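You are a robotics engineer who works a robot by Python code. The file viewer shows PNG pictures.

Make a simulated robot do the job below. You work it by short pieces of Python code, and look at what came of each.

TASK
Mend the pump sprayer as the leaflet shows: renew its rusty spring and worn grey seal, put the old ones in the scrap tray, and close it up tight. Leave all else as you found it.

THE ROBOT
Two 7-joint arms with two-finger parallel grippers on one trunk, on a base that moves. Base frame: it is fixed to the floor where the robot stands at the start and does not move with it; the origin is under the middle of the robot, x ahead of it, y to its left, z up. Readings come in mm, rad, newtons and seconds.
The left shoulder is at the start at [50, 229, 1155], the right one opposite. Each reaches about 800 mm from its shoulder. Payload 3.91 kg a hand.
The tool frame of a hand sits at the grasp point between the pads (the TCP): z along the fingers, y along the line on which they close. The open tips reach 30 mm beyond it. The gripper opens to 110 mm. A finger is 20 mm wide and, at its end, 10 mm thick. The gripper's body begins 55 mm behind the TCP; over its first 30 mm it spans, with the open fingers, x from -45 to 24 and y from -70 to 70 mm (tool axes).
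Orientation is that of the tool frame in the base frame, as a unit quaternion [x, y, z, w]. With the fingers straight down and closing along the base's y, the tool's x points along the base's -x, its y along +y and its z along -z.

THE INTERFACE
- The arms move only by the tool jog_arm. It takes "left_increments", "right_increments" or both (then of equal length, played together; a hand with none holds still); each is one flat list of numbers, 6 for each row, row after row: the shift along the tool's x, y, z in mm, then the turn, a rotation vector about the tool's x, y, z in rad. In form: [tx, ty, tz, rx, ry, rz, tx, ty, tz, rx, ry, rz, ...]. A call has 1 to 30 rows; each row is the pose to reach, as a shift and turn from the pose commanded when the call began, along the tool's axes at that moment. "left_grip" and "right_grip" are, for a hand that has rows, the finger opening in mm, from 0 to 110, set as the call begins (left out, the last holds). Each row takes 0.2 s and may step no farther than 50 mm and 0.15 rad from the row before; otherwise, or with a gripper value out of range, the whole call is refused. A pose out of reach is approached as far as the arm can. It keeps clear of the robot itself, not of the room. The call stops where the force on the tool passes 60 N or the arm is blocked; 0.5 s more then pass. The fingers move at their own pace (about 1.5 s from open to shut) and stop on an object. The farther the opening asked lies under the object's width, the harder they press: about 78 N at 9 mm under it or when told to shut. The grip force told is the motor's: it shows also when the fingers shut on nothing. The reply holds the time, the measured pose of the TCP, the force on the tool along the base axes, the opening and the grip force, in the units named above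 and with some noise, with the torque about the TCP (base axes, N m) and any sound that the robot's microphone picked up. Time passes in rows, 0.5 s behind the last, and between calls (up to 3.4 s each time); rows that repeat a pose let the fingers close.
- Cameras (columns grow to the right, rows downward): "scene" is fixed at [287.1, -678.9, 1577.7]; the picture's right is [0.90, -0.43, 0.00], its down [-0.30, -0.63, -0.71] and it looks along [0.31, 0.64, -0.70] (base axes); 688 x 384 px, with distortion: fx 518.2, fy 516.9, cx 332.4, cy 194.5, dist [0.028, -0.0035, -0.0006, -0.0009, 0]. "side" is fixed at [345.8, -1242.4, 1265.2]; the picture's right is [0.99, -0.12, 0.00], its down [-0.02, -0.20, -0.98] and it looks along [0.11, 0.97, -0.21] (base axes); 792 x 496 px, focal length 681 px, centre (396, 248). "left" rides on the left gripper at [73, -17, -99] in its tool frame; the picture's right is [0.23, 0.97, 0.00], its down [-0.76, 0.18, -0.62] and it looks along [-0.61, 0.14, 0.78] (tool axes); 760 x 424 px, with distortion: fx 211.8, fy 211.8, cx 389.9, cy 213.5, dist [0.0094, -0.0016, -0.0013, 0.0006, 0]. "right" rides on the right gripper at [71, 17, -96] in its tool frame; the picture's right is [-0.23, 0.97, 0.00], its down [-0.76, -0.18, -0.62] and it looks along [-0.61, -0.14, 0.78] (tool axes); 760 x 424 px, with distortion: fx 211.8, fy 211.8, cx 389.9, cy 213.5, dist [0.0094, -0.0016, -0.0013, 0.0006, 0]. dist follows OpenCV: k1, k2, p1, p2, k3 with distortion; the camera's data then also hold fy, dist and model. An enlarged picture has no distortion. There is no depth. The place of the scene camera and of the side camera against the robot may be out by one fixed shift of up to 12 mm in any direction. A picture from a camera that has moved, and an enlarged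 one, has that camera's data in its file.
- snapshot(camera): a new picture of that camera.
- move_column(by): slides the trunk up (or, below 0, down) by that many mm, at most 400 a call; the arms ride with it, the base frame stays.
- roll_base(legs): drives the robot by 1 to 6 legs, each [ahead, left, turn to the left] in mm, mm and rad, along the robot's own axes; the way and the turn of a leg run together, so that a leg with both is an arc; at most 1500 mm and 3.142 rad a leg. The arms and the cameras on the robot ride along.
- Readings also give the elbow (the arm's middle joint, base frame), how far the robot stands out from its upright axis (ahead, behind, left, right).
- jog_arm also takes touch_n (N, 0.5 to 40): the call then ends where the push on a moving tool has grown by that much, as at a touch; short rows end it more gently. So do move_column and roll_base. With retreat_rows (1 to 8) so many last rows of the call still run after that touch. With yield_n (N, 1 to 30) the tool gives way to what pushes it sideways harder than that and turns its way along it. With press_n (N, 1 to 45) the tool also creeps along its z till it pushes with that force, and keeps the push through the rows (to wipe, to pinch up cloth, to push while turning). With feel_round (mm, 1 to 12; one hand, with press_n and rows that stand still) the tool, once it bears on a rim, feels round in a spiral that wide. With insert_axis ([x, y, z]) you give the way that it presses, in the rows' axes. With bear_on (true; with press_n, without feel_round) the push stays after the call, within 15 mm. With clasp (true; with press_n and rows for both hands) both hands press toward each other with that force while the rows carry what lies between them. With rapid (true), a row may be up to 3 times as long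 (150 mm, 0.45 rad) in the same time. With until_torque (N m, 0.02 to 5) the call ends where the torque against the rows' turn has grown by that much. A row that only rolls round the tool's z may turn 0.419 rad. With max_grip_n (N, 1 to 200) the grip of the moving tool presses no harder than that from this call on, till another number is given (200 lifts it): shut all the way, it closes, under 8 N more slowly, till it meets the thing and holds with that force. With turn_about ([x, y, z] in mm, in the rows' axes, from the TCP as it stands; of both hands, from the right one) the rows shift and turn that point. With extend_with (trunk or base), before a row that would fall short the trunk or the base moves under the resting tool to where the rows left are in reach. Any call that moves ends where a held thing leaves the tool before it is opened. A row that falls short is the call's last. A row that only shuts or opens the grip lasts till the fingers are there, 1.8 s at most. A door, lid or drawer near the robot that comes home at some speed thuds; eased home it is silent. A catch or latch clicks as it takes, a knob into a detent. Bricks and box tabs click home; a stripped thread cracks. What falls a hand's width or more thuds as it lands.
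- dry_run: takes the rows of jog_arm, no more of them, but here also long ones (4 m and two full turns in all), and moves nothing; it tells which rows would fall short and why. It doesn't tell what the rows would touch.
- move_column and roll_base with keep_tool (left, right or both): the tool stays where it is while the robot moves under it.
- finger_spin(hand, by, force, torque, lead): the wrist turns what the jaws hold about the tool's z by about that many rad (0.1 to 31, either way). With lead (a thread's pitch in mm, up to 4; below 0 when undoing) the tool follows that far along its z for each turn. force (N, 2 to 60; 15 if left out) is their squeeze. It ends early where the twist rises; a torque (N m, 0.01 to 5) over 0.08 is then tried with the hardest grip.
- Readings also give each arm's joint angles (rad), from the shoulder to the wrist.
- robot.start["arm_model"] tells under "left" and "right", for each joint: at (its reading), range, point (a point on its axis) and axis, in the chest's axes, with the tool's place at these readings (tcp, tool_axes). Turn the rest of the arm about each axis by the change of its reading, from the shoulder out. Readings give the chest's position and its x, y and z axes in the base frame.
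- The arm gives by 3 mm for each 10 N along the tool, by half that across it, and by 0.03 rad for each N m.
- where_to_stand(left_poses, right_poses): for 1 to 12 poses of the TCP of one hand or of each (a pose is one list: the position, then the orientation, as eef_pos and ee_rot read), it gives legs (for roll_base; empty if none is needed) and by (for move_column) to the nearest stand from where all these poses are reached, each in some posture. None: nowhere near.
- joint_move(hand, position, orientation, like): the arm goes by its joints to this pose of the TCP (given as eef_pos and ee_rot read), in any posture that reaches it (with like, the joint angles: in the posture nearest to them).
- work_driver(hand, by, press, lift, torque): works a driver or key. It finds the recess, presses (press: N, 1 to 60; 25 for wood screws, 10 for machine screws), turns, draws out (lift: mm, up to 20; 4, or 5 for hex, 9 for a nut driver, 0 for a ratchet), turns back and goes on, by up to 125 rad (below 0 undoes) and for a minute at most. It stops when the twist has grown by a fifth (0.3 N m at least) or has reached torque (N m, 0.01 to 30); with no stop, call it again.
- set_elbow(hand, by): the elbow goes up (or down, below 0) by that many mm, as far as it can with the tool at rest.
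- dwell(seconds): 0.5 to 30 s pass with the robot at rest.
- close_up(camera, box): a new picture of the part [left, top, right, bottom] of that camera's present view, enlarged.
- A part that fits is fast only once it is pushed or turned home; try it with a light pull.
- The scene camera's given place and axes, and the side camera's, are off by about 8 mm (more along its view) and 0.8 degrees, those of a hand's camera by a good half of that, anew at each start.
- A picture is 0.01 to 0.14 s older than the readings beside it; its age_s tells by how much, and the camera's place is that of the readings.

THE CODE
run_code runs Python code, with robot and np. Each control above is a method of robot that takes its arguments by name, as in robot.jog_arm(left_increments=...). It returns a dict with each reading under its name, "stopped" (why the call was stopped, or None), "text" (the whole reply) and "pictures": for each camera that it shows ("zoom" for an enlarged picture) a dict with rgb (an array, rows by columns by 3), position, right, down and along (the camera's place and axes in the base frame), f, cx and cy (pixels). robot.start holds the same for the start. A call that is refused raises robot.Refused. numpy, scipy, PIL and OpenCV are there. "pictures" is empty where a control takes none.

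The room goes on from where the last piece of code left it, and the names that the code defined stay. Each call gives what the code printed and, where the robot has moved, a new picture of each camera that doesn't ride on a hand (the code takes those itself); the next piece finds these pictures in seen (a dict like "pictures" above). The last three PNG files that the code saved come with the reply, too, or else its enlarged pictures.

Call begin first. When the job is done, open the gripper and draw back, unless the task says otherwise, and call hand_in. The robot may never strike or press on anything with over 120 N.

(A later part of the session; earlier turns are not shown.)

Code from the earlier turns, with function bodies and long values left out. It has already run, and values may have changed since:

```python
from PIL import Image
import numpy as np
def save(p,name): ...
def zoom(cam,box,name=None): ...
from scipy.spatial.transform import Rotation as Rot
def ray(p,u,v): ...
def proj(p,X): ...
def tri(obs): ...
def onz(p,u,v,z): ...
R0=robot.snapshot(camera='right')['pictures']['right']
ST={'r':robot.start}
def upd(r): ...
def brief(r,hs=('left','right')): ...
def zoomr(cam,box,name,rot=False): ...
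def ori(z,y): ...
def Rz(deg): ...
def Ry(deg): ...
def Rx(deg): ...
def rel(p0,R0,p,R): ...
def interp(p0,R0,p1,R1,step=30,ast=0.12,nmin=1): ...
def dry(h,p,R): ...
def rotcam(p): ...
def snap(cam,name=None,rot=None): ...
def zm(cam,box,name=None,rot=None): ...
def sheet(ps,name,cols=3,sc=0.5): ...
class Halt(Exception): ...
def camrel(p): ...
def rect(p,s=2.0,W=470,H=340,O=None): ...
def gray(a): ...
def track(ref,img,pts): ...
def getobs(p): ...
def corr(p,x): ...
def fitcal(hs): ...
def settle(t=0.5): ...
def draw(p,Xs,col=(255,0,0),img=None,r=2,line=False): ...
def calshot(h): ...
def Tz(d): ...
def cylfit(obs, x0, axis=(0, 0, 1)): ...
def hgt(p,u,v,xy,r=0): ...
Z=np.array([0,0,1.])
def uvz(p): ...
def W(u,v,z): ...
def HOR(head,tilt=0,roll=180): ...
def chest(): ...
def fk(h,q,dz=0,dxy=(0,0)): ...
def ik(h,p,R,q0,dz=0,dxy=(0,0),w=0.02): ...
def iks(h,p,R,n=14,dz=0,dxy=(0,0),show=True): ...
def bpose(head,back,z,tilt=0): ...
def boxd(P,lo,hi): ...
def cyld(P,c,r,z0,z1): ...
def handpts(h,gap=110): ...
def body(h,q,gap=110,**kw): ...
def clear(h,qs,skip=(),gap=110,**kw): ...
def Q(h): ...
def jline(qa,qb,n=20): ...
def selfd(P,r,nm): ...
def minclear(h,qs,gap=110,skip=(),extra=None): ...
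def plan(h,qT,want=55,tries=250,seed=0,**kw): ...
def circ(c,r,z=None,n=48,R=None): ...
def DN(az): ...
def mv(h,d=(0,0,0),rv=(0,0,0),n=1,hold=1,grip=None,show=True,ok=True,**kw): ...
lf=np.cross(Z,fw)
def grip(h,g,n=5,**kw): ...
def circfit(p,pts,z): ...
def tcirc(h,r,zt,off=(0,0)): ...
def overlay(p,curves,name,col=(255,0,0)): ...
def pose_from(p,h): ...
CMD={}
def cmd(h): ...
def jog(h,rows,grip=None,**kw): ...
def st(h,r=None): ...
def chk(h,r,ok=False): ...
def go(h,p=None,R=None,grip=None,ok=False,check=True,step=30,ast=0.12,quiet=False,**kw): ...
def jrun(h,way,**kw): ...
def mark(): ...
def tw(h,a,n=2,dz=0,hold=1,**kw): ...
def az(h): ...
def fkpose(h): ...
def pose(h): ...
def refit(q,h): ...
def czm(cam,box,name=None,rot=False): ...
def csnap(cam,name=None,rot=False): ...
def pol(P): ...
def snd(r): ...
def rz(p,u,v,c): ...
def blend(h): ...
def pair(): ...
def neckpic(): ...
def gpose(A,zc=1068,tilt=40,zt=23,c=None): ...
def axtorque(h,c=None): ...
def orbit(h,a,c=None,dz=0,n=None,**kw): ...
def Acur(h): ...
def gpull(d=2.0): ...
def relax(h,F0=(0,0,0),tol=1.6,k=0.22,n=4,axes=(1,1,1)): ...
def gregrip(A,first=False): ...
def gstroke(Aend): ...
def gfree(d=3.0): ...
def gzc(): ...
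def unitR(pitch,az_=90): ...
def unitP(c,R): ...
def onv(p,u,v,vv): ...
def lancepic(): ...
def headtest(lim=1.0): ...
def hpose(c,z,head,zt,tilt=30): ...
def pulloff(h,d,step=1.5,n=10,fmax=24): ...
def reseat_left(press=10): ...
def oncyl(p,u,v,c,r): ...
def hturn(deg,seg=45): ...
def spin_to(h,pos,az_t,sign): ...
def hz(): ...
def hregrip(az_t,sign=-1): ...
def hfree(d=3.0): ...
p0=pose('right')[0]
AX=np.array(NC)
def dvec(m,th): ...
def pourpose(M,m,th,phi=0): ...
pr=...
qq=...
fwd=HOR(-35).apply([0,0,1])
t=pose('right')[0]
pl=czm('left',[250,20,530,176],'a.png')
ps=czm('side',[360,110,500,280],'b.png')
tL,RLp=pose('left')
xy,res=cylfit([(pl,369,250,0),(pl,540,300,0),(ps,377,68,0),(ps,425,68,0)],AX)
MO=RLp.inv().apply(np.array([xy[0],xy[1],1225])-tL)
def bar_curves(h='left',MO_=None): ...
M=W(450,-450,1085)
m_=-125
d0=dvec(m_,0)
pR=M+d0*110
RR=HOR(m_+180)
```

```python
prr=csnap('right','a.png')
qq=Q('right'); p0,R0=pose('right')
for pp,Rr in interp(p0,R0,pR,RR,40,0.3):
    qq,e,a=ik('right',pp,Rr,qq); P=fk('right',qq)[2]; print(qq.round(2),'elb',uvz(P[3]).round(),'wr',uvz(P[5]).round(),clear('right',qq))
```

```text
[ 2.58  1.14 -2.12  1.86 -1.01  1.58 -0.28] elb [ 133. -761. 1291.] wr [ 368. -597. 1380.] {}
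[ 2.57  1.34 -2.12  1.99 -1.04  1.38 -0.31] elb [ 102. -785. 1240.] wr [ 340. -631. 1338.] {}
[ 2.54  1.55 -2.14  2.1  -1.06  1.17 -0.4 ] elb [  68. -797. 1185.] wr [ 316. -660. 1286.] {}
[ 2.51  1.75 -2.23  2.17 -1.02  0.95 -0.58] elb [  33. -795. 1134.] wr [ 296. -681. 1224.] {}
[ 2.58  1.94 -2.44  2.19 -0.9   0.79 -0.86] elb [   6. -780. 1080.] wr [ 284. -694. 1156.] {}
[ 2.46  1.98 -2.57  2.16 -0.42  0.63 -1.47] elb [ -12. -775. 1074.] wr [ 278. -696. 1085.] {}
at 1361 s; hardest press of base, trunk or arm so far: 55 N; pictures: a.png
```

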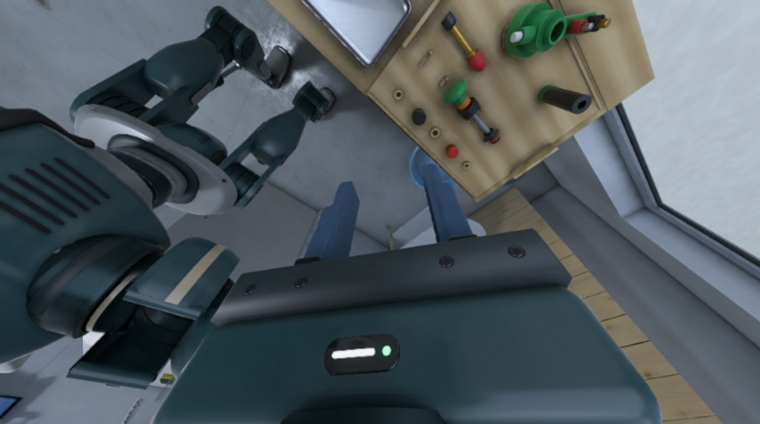

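```python
def pourpose(M,m,th,phi=0):
    x=dvec(m,th); z=dvec(m+90,0); y=np.cross(z,x)
    R=Rot.from_matrix(np.column_stack([x,y,z]))
    return np.asarray(M)-R.apply(MO),R
go('right',pR,RR,grip=0,step=25,ast=0.1); print(Q('right'))
go('left',*pourpose(np.array([*AX,1250]),m_,90),step=15)
go('left',*pourpose(W(455,-420,1200),m_,45),step=20,ast=0.08)
go('left',*pourpose(M+Z*10,m_,20),step=15,ast=0.06); print(Q('left'))
for th in (0,-30,-45,-55): print(th,dry('left',*pourpose(M,m_,th))[:200])
a=csnap('right','a.png'); b=csnap('left','b.png')
```

```text
right uvz [ 386.2 -539.  1083.9] err [-0.7  1.1 -1.1] ang 0.004 F [0.1 0.4 0.1] gap 0.0 gf 33.2 elb [  -9. -781. 1095.] 
[ 2.318  1.915 -2.477  2.168 -0.269  0.597 -1.609]
left uvz [ 472.9 -273.4 1196.8] err [1.5 0.1 1.1] ang 0.006 F [ 0.1  0.2 -0.7] gap 26.5 gf 45.7 elb [ 317.  135. 1133.] 
left uvz [ 473.3 -386.1 1160.1] err [-0.3  0.5 -1. ] ang 0.005 F [-0.1 -0.2 -0.7] gap 26.5 gf 45.7 elb [ 357.   18. 1184.] 
left uvz [ 477.3 -403.8 1075.5] err [ 1.3  2.2 -0.3] ang 0.004 F [-0.  -0.1 -0.7] gap 26.5 gf 45.8 elb [ 364.  -14. 1172.] 
[ 1.588  0.115 -1.902  1.88  -0.216 -1.194 -2.449]
0 every row is in reach
-30 every row is in reach
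-45 every row is in reach
-55 every row is in reach
at 1372 s; hardest press of base, trunk or arm so far: 55 N; pictures: scene, side, a.png, b.png
```

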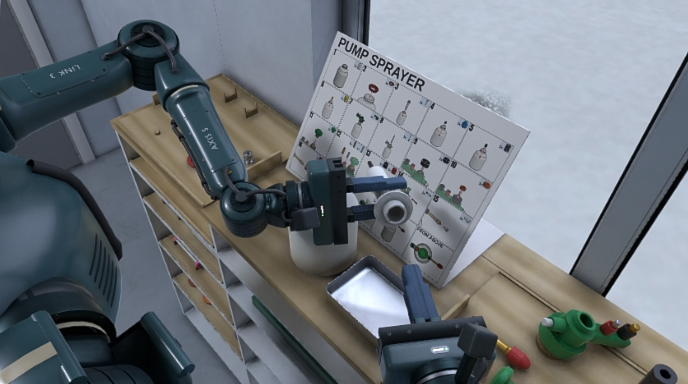

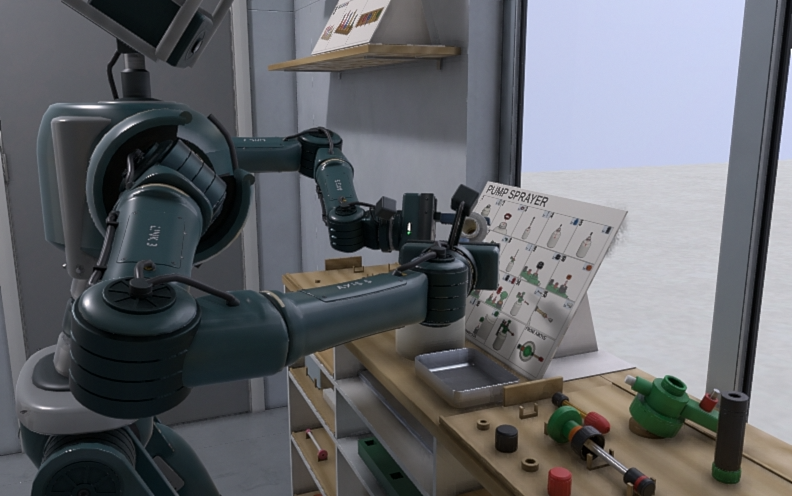

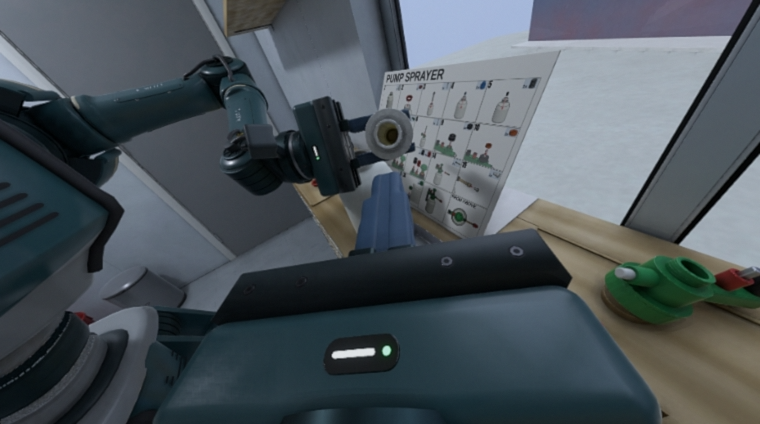

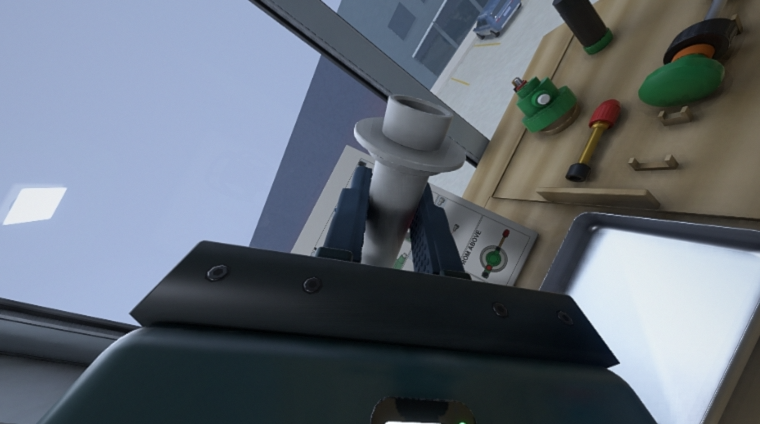

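```python
go('left',*pourpose(M,m_,4),step=10,ast=0.05)
def mouth():
    t,R=pose('left'); return t+R.apply(MO),R.apply([1,0,0])
go('right',M+d0*(30+14)-Z*1,RR,step=10,touch_n=3)
def tipcurve(h='right'):
    t,R=pose(h); g=ST['r'][h+'_finger_gap']/2+10
    return t+R.apply([[10,g,30],[10,-g,30],[-10,-g,30],[-10,g,30],[10,g,30]])
def mview(nm=('a.png','b.png'),ov=True):
    a=czm('left',[340,30,500,160]); b=czm('right',[320,110,460,210])
    overlay(a,(bar_curves()[:1]+[tipcurve()]) if ov else [tipcurve()[:1].repeat(2,0)],nm[0]); overlay(b,(bar_curves()[:1]+[tipcurve()]) if ov else [tipcurve()[:1].repeat(2,0)],nm[1]); 
    t,R=pose('right'); print('mouth in right tool',R.inv().apply(mouth()[0]-t).round(1),'dir',R.inv().apply(mouth()[1]).round(3))
    return a,b
a,b=mview()
```

```text
left uvz [ 476.9 -404.7 1079.4] err [-1.  -1.3 -1.2] ang 0.004 F [ 0.2  0.2 -0.5] gap 26.5 gf 45.6 elb [ 359.  -21. 1200.] 
right uvz [ 425.2 -486.4 1082.9] err [ 0.4 -0.3 -1.1] ang 0.005 F [-0.2 -0.   0. ] gap 0.0 gf 33.2 elb [  72. -797. 1168.] 
mouth in right tool [ 1.  -0.7 42.4] dir [ 0.063 -0.001 -0.998]
at 1378 s; hardest press of base, trunk or arm so far: 55 N; pictures: scene, side, a.png, b.png
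```

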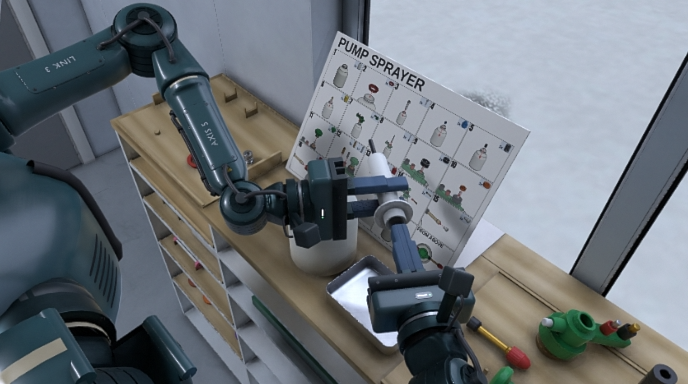

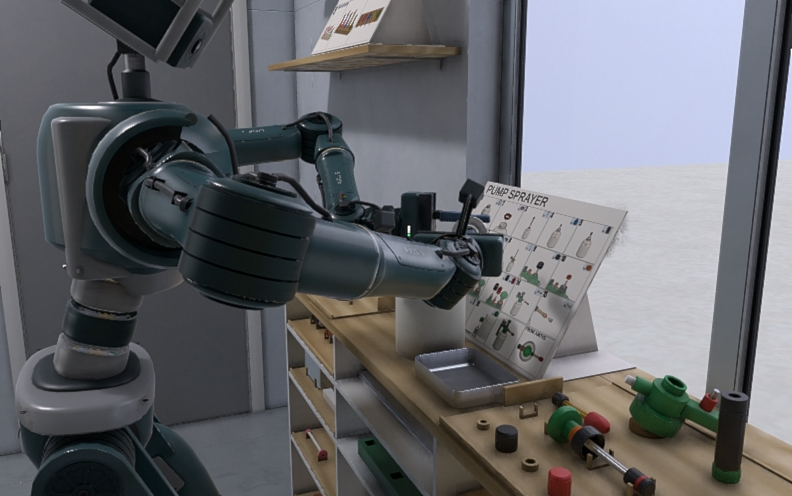

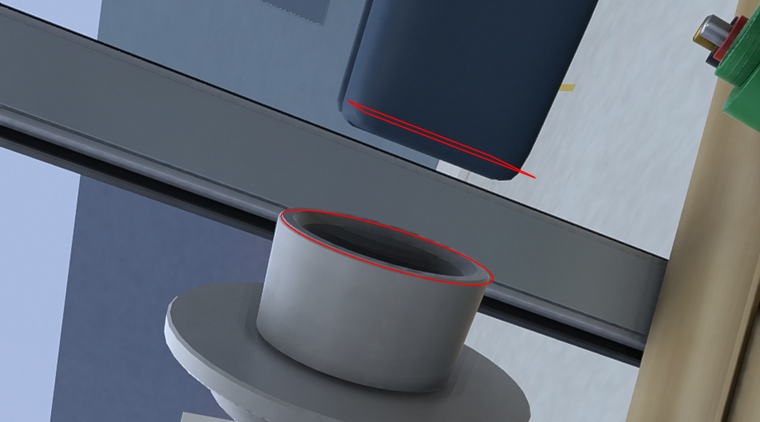

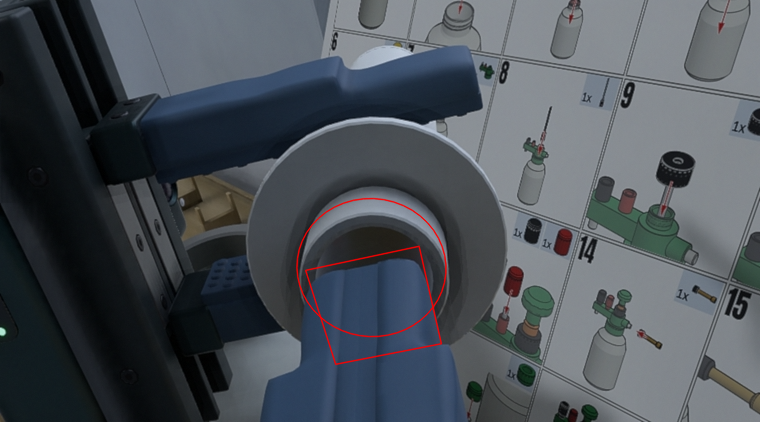

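```python
mv('right',d0*2.5-Z*1,n=1)
ims=[]
for th in (-8,-16,-24):
    go('left',*pourpose(M,m_,th),step=5,ast=0.04); st('right')
    ims.append(czm('left',[340,30,500,160])['rgb'])
Image.fromarray(np.vstack([np.hstack([ims[0],ims[1]]),np.hstack([ims[2],czm('right',[320,110,460,210])['rgb']])])).save('a.png')
t,R=pose('right'); print(R.inv().apply(mouth()[0]-t).round(1))
```

```text
right uvz [ 423.8 -486.6 1081.8] F [0.  0.  0.3] T [ 0.04 -0.01  0.02] gap 0.0 gf 33.7 
left uvz [ 477.6 -404.4 1090. ] err [-0.1 -0.9 -1.9] ang 0.005 F [-0.1  0.1 -0.6] gap 26.5 gf 45.6 elb [ 352.  -34. 1238.] 
right uvz [ 423.5 -487.4 1081.9] F [-0.1 -0.3  0.2] T [ 0.01 -0.   -0.03] gap 0.0 gf 33.1 
left uvz [ 475.7 -404.4 1099.4] err [-1.2  0.4  0. ] ang 0.003 F [ 0.3 -0.3 -0.6] gap 26.5 gf 45.1 elb [ 346.  -49. 1271.] 
right uvz [ 423.6 -487.4 1081.9] F [0.2 0.1 0. ] T [ 0.    0.04 -0.02] gap 0.0 gf 33.7 
left uvz [ 475.1 -406.9 1106.8] err [-0.3 -0.1  0.2] ang 0.007 F [ 0.3  0.3 -0.8] gap 26.5 gf 45.6 elb [ 334.  -62. 1296.] 
right uvz [ 423.6 -487.7 1082.2] F [0.2 0.1 0. ] T [-0.02 -0.03 -0.02] gap 0.0 gf 33.5 
[ 3.2 -0.5 45.6]
at 1384 s; hardest press of base, trunk or arm so far: 55 N; pictures: scene, side, a.png
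```

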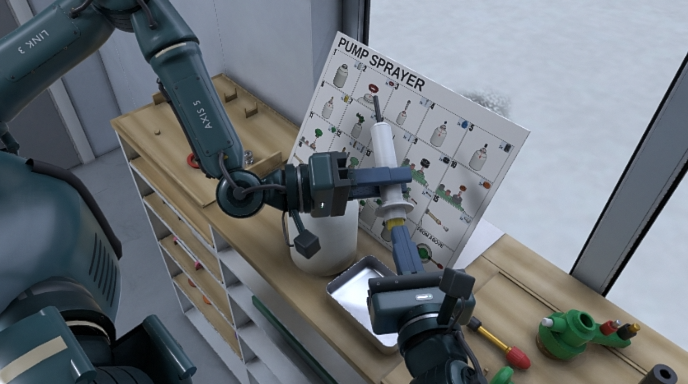

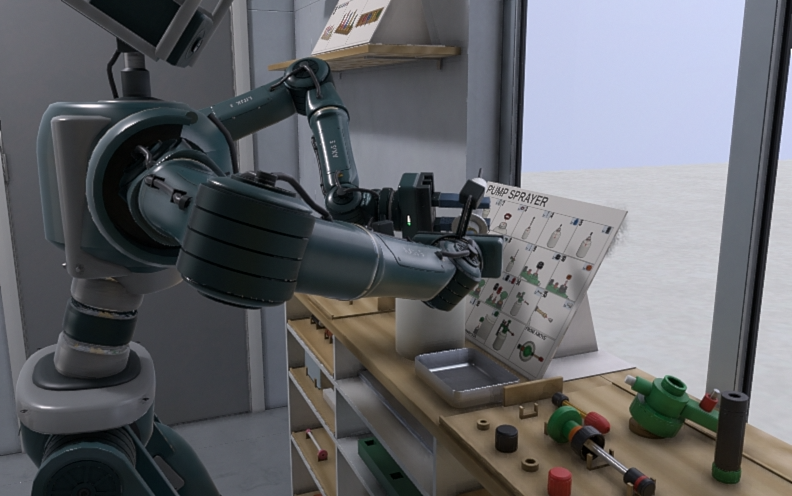

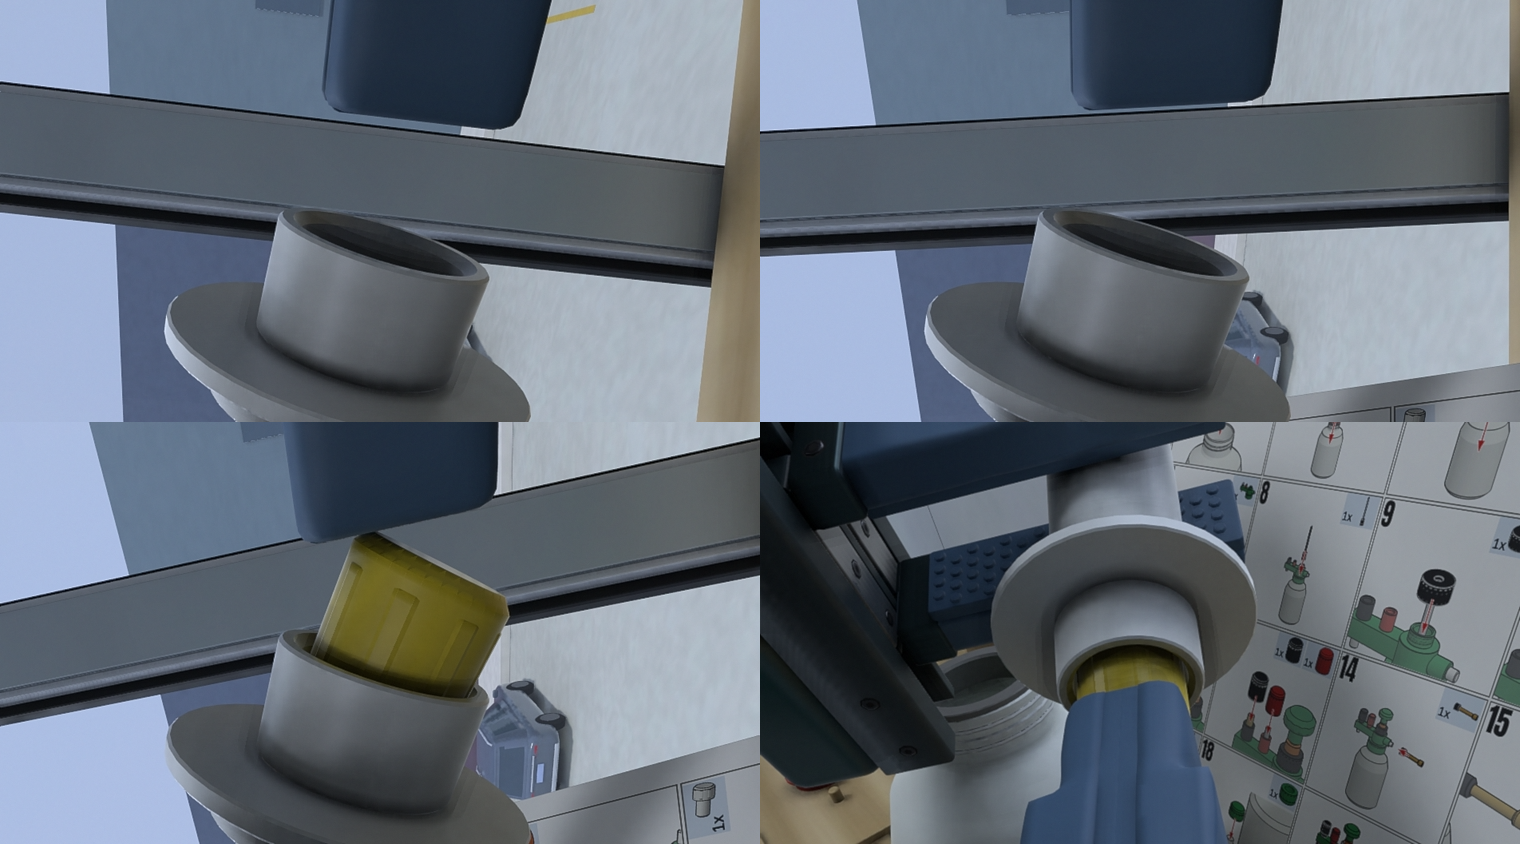

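```python
for th in (-10,8):
    go('left',*pourpose(M,m_,th),step=5,ast=0.04); st('right')
a,b=mview()
```

```text
left uvz [ 478.4 -406.5 1094. ] err [ 0.9 -2.7  0.1] ang 0.007 F [-0.6 -0.3 -0. ] gap 26.5 gf 45.1 elb [ 345.  -52. 1266.] 
right uvz [ 423.7 -487.6 1082.2] F [ 0.   0.2 -0.4] T [ 0.01 -0.01 -0.02] gap 0.0 gf 33.1 
left uvz [ 478.2 -402.3 1077.2] err [0.6 1.3 0.4] ang 0.007 F [ 0.1 -0.3 -0.5] gap 26.5 gf 45.7 elb [ 358.  -30. 1226.] 
right uvz [ 423.7 -487.6 1082.2] F [-0.1  0.2  0. ] T [-0.03  0.01 -0.02] gap 0.0 gf 33.3 
mouth in right tool [ 3.2 -0.3 47.4] dir [ 0.139  0.002 -0.99 ]
at 1389 s; hardest press of base, trunk or arm so far: 55 N; pictures: scene, side, a.png, b.png
```

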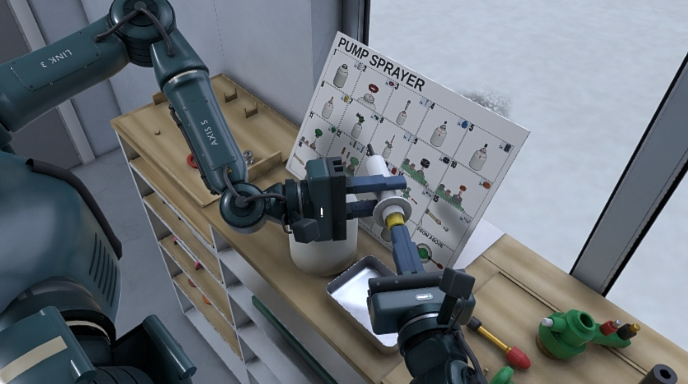

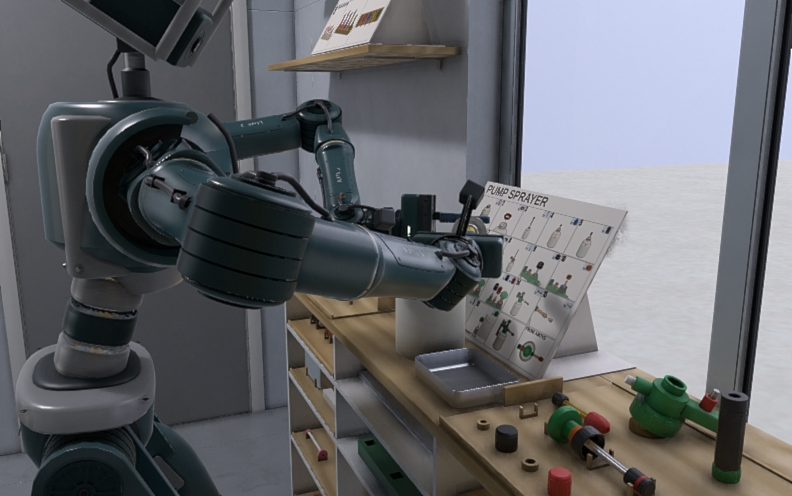

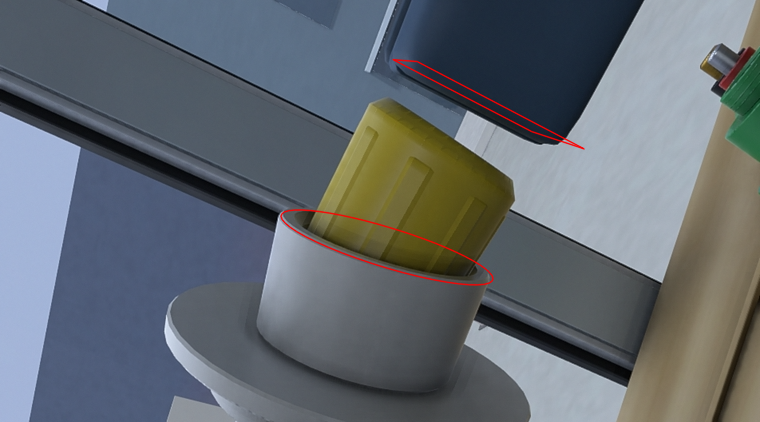

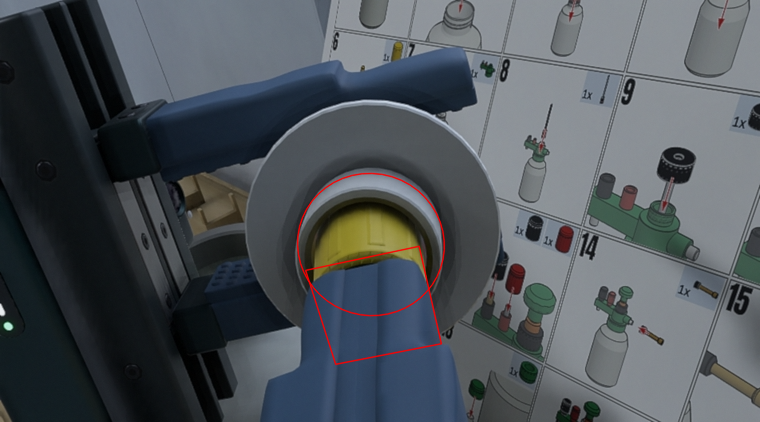

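```python
def inplane(p,u,v,h='right'):
    "point on the vertical plane through the barrel, in the tool frame of h"
    o,d=ray(p,u,v); n=dvec(m_+90,0); X=o+d*((mouth()[0]-o)@n)/(d@n); t,R=pose(h); return R.inv().apply(X-t).round(1)
for uv in [(365,113),(308,222),(513,205),(473,268),(388,98),(512,178),(400,67),(540,143)]: print(uv,inplane(a,*uv))
```

```text
(365, 113) [11.9 -0.3 35.9]
(308, 222) [13.6 -0.4 48.7]
(513, 205) [-9.2 -0.2 37.7]
(473, 268) [-8.4 -0.3 45.7]
(388, 98) [10.1 -0.3 33.7]
(512, 178) [-7.5 -0.2 35.3]
(400, 67) [10.1 -0.3 30.7]
(540, 143) [-8.5 -0.2 31. ]
at 1389 s; hardest press of base, trunk or arm so far: 55 N; pictures: none, as the robot has not moved
```

```python
grip('right',36,n=4)
go('left',*pourpose(M,m_,13),step=5,ast=0.04)
t,R=pose('right'); mo=R.inv().apply(mouth()[0]-t); print(mo.round(1))
go('right',t+R.apply([mo[0]-1.0,mo[1],mo[2]-35.3]),RR,step=3,touch_n=2)
a,b=mview()
```

```text
right uvz [ 423.7 -487.6 1082.2] F [-0.  -0.   0.1] T [-0.    0.02  0.03] gap 36.3 gf 0.0 
left uvz [ 477.4 -402.5 1072.6] err [0.4 1.9 0.5] ang 0.006 F [ 0.2 -0.1 -0.8] gap 26.5 gf 44.9 elb [ 360.  -28. 1210.] 
[ 3.5 -0.9 47.7]
right uvz [ 429.9 -474.6 1084.4] err [-0.3  2.4 -0.3] ang 0.006 F [-0.1 -0.1  0.2] gap 36.3 gf 0.1 elb [  85. -794. 1176.] 
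mouth in right tool [ 1.2  1.3 33.7] dir [ 0.227  0.002 -0.974]
at 1394 s; hardest press of base, trunk or arm so far: 55 N; pictures: scene, side, a.png, b.png
```

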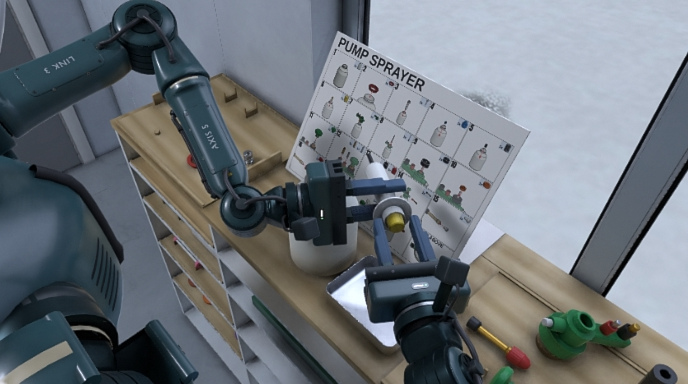

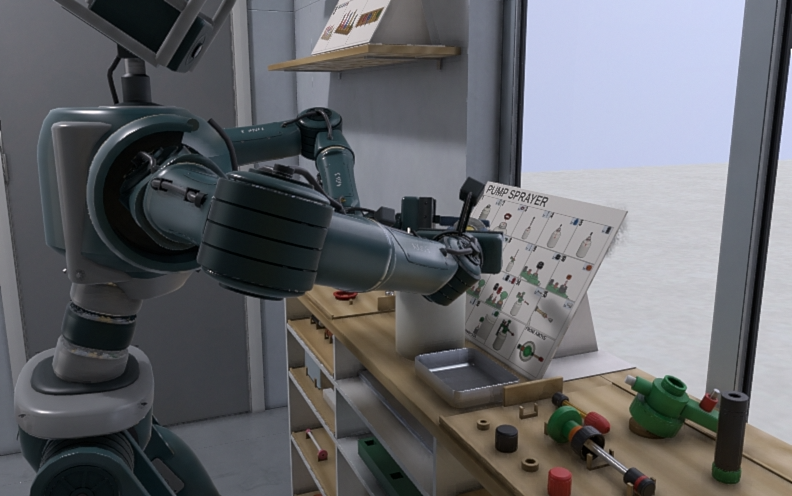

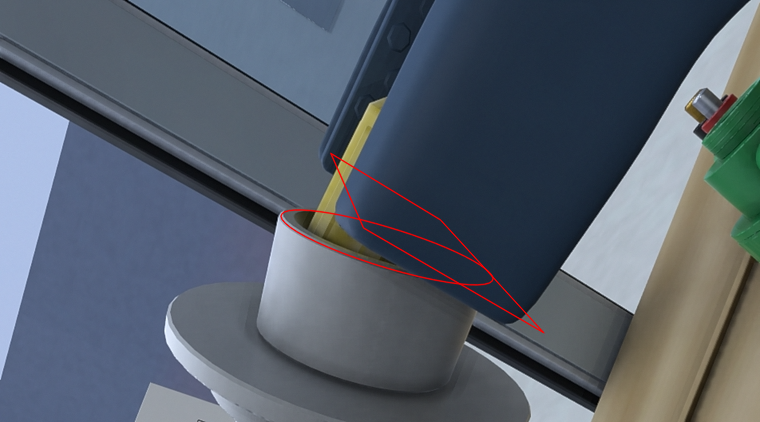

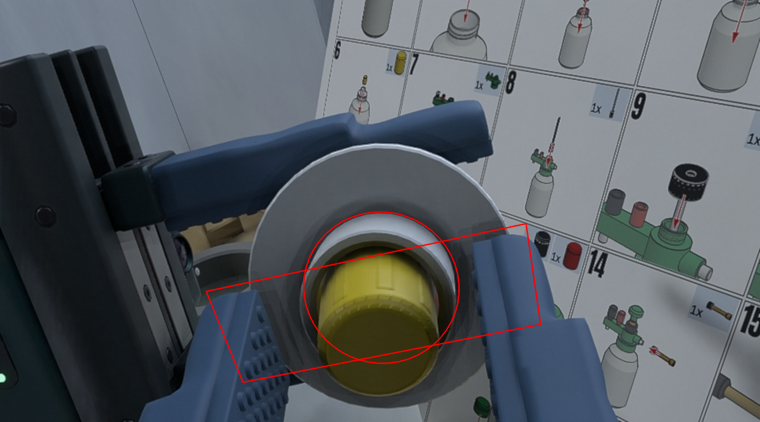

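```python
t,R=pose('right')
mv('right',R.apply([0.5,0.5,-1.2]),n=1)
grip('right',5,n=7,max_grip_n=20); settle(); st('right'); st('left')
dd=dvec(m_,9); ims=[]
for k in range(3):
    mv('right',dd*4,n=2,show=False); settle(); st('right')
    ims.append(czm('left',[340,30,500,160])['rgb'])
Image.fromarray(np.vstack([np.hstack([ims[0],ims[1]]),np.hstack([ims[2],czm('right',[320,110,460,210])['rgb']])])).save('a.png')
```

```text
right uvz [ 428.2 -477.7 1085. ] F [ 0.6  0.5 -0.7] T [ 0.03 -0.04  0.  ] gap 36.3 gf 0.0 
right uvz [ 428.5 -477.8 1085. ] F [ 0.1 -0.1  0.1] T [-0.01 -0.02 -0.01] gap 19.4 gf 17.8 
right uvz [ 428.5 -477.9 1084.9] F [ 0.1 -0.3 -0.1] T [ 0.03 -0.02 -0.02] gap 19.4 gf 17.8 
left uvz [ 477.2 -402.3 1072.5] F [-0.1 -0.1 -0.4] T [-0.01  0.04  0.01] gap 26.5 gf 45.5 
right uvz [ 426.5 -480.2 1085.6] F [ 0.1  0.3 -0.2] T [ 0.02 -0.03  0.03] gap 19.4 gf 17.9 
right uvz [ 424.4 -483.9 1085.3] F [-0.5 -0.  -0. ] T [0.   0.   0.06] gap 19.4 gf 17.6 
right uvz [ 423.5 -486.7 1087.8] F [-0.   0.2 -0. ] T [ 0.01 -0.01  0.01] gap 19.4 gf 17.8
at 1402 s; hardest press of base, trunk or arm so far: 55 N; pictures: scene, side, a.png
```

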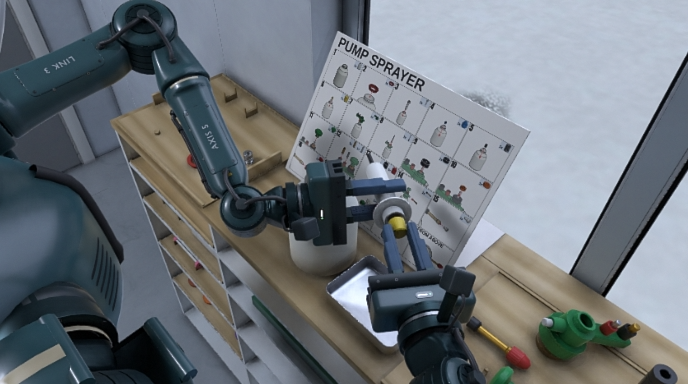

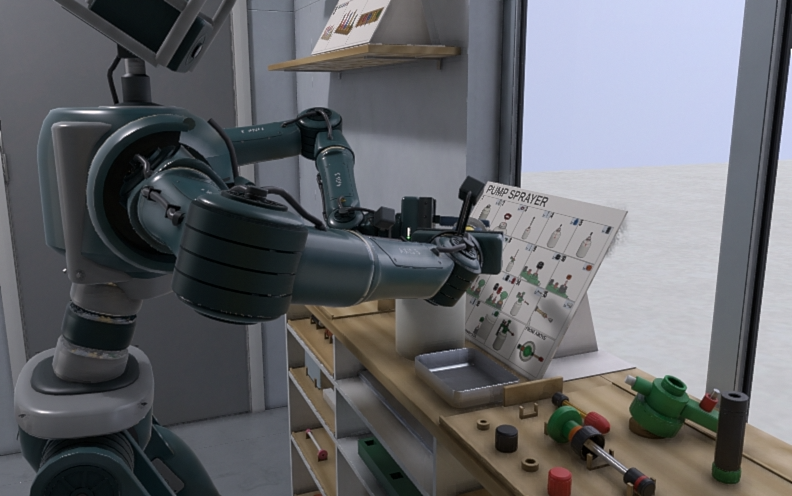

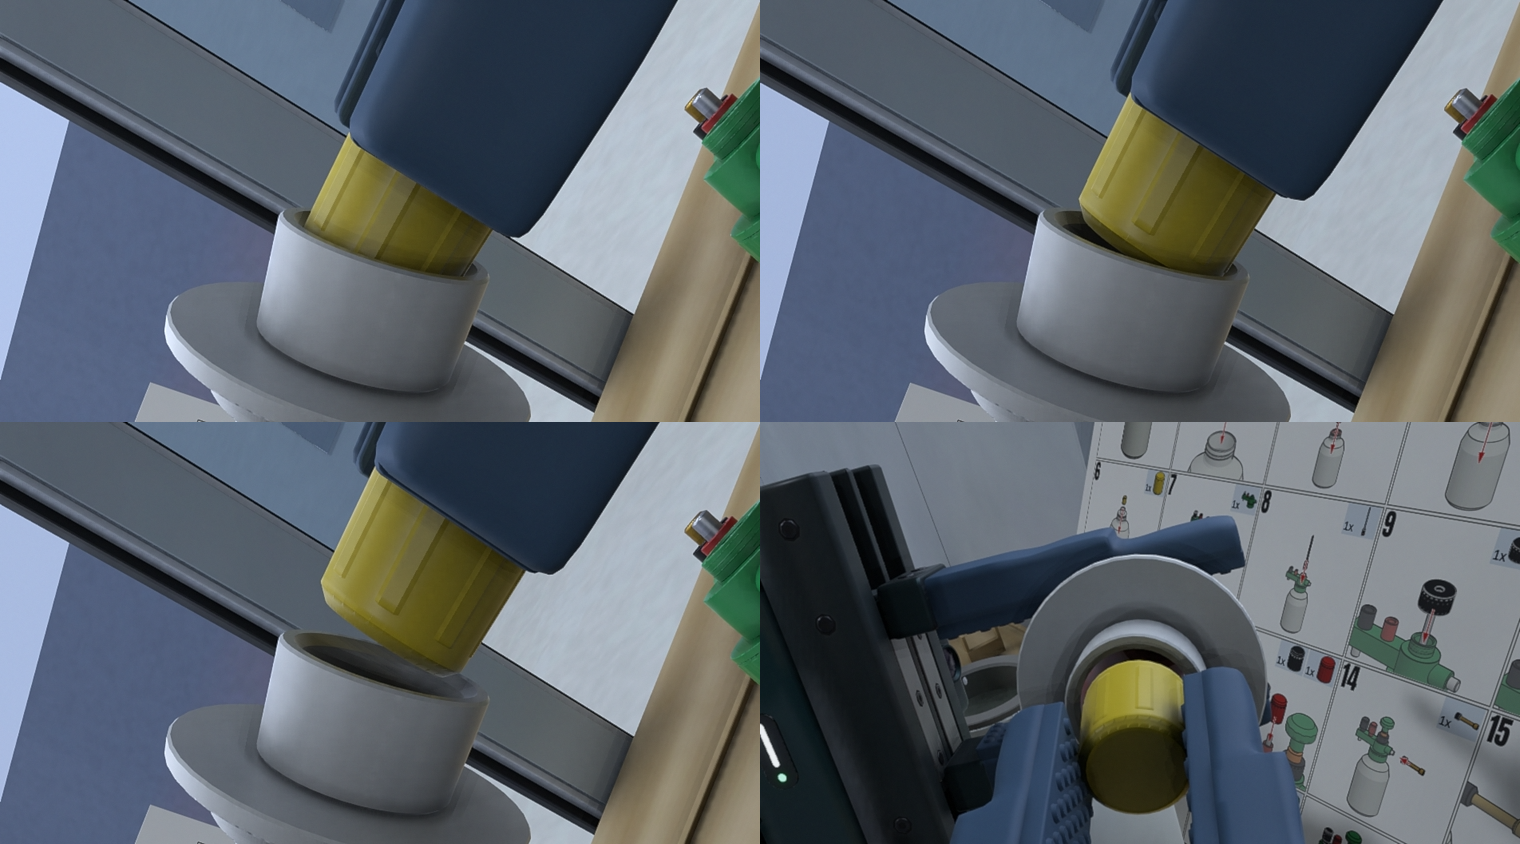

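```python
CMD.pop('right',None)
go('right',pose('right')[0]+d0*12,RR,step=6)
a=czm('left',[340,0,500,130],'a.png')
for uv in [(380,200)]: pass
go('right',M+d0*85-Z*30,RR,step=10)
pb=csnap('right'); c=np.ravel(proj(pb,mouth()[0])); print(c)
b=czm('right',[int(c[0]-50),int(c[1]-28),int(c[0]+50),int(c[1]+28)],'b.png')
c3=czm('scene',[360,180,440,270],'c.png')
```

```text
right uvz [ 416.2 -497.2 1087.1] err [-0.4 -0.6 -0.7] ang 0.007 F [ 0.3 -0.3 -0. ] gap 19.4 gf 17.9 elb [  49. -794. 1146.] 
right uvz [ 402.1 -519.2 1054.5] err [ 0.9  0.5 -0.5] ang 0.006 F [ 0.2  0.  -0. ] gap 19.4 gf 17.8 elb [  32. -792. 1140.] 
[379.96055196 119.71844554]
at 1405 s; hardest press of base, trunk or arm so far: 55 N; pictures: scene, side, a.png, b.png, c.png
```

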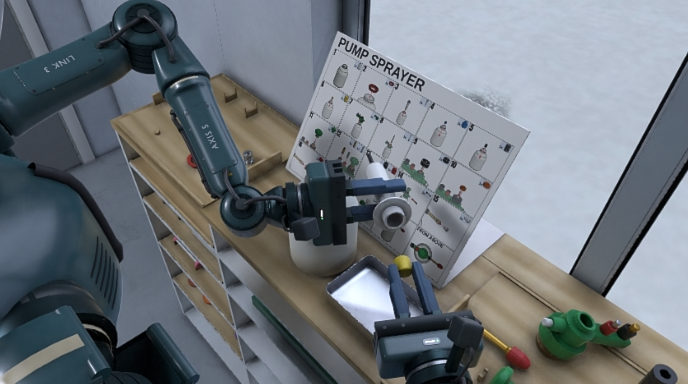

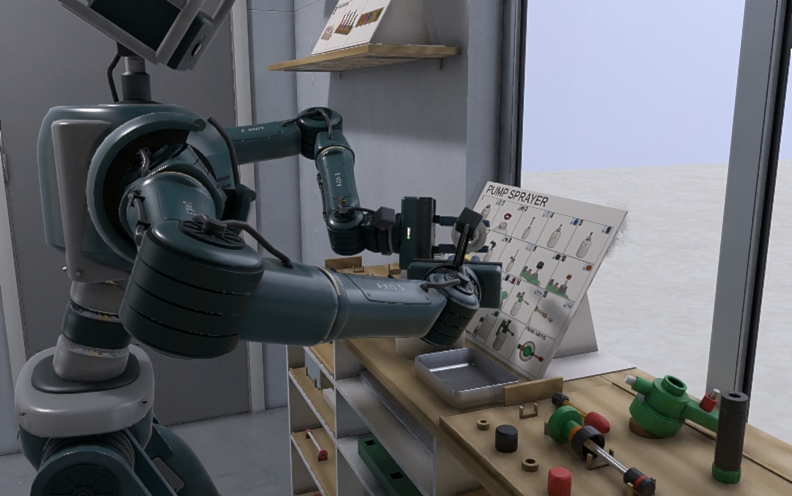

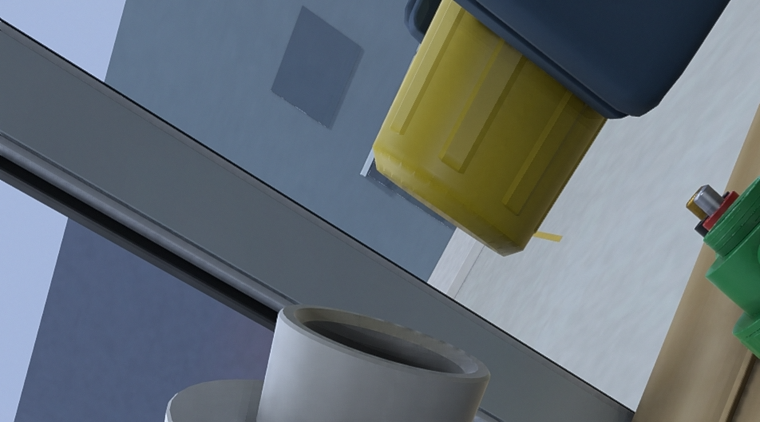

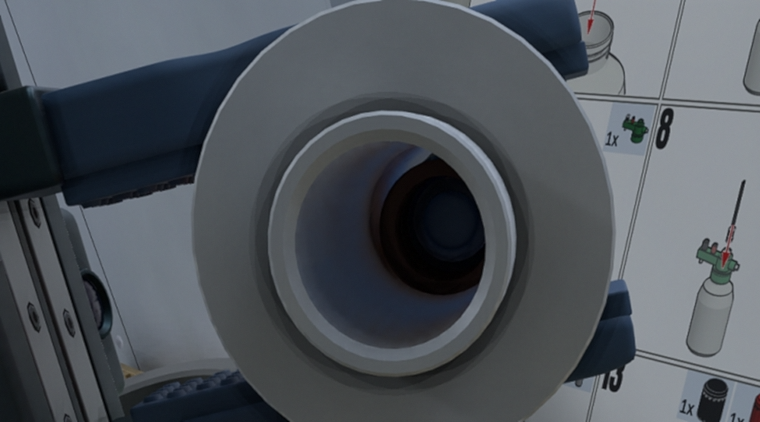

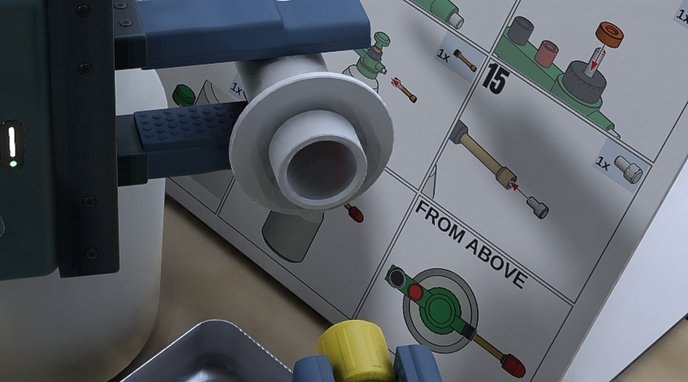

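```python
go('right',W(400,-590,1040),HOR(55,45),step=25,ast=0.1)
go('right',W(430,-590,980),DN(55),step=25,ast=0.1); print(Q('right'))
pa=csnap('right','a.png')
go('right',W(445,-552,915),DN(55),step=15,touch_n=4)
pa=czm('right',[290,60,490,260],'b.png')
```

```text
right uvz [ 398.5 -589.5 1039.5] err [-1.5  0.5 -0.5] ang 0.003 F [ 0.1 -0.1 -0.1] gap 19.4 gf 17.9 elb [  38. -798. 1168.] 
right uvz [ 429.7 -589.8  980.8] err [-0.3  0.2  0.8] ang 0.004 F [-0.1  0.  -0.1] gap 19.4 gf 18.1 elb [ 184. -766. 1190.] 
[ 1.723  1.171 -1.759  1.873 -1.529  1.504 -0.272]
right uvz [ 444.2 -551.3  915.9] err [-0.8  0.7  0.9] ang 0.004 F [-0.5 -0.4 -0. ] gap 19.4 gf 17.6 elb [ 218. -743. 1171.]
at 1415 s; hardest press of base, trunk or arm so far: 55 N; pictures: scene, side, a.png, b.png
```

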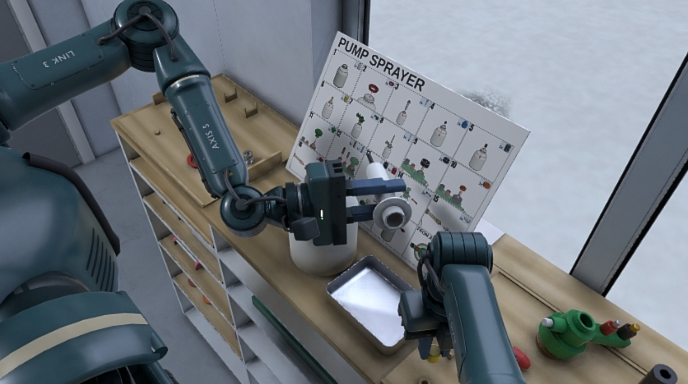

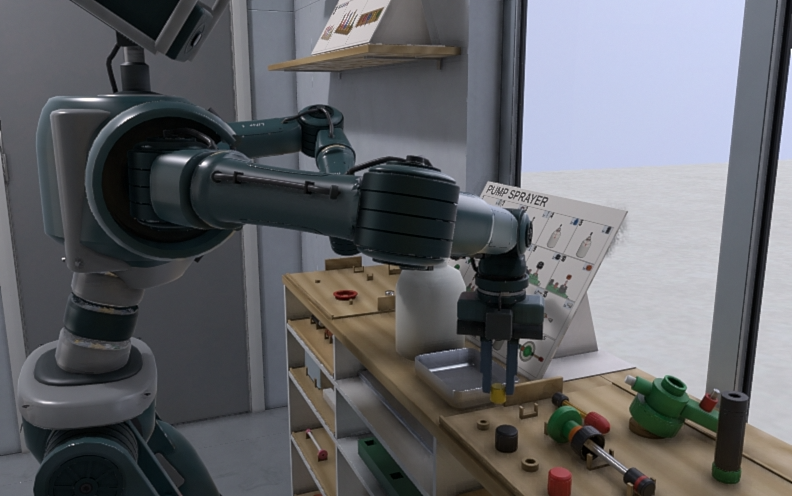

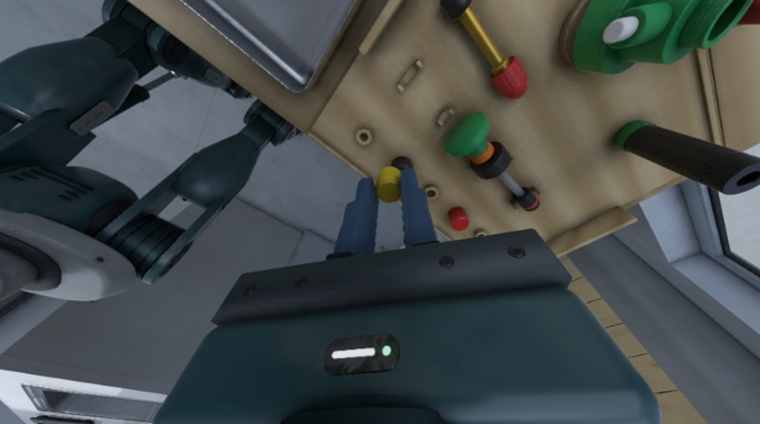

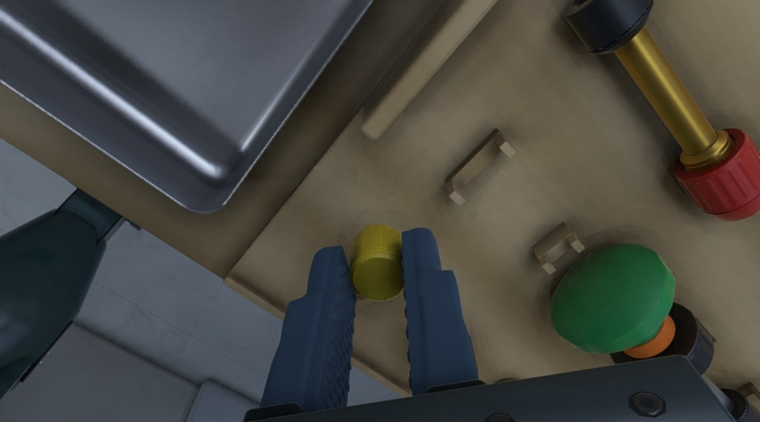

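```python
go('right',W(445,-552,895),DN(55),step=5,touch_n=2)
go('right',W(445,-552,886),DN(55),step=1.2,touch_n=1.5,ok=True)
PLAY=pose('right')
grip('right',34,n=4); CMD.pop('right',None)
pa=czm('right',[330,130,450,230],'a.png')
go('right',PLAY[0]+Z*40,DN(55),step=8)
ps=czm('side',[460,370,540,430],'b.png')
go('right',W(430,-590,980),DN(55),step=25)
```

```text
right uvz [ 444.3 -552.9  895.6] err [-0.7 -0.9  0.6] ang 0.004 F [0.4 0.2 0.2] gap 19.4 gf 17.7 elb [ 225. -740. 1162.] 
right uvz [ 444.  -550.8  888.9] err [-1.   1.2  2.9] ang 0.005 F [ 0.1 -0.1  0.1] gap 19.4 gf 17.9 elb [ 228. -740. 1164.] STOP stopped in row 7 (right hand): the force on the tool changed by as much as was a
right uvz [ 444.  -550.8  888.9] F [-0.   0.1  0.1] T [ 0.01 -0.    0.03] gap 34.3 gf 0.1 
right uvz [ 445.5 -552.6  929. ] err [ 1.5 -1.9  0. ] ang 0.004 F [ 0.2 -0.3  0. ] gap 34.3 gf 0.1 elb [ 221. -744. 1176.] 
right uvz [ 430.4 -590.3  981.9] err [ 0.4 -0.3  1.9] ang 0.005 F [-0.3  0.2 -0.1] gap 34.3 gf 0.1 elb [ 183. -768. 1189.]
at 1425 s; hardest press of base, trunk or arm so far: 55 N; pictures: scene, side, a.png, b.png
```

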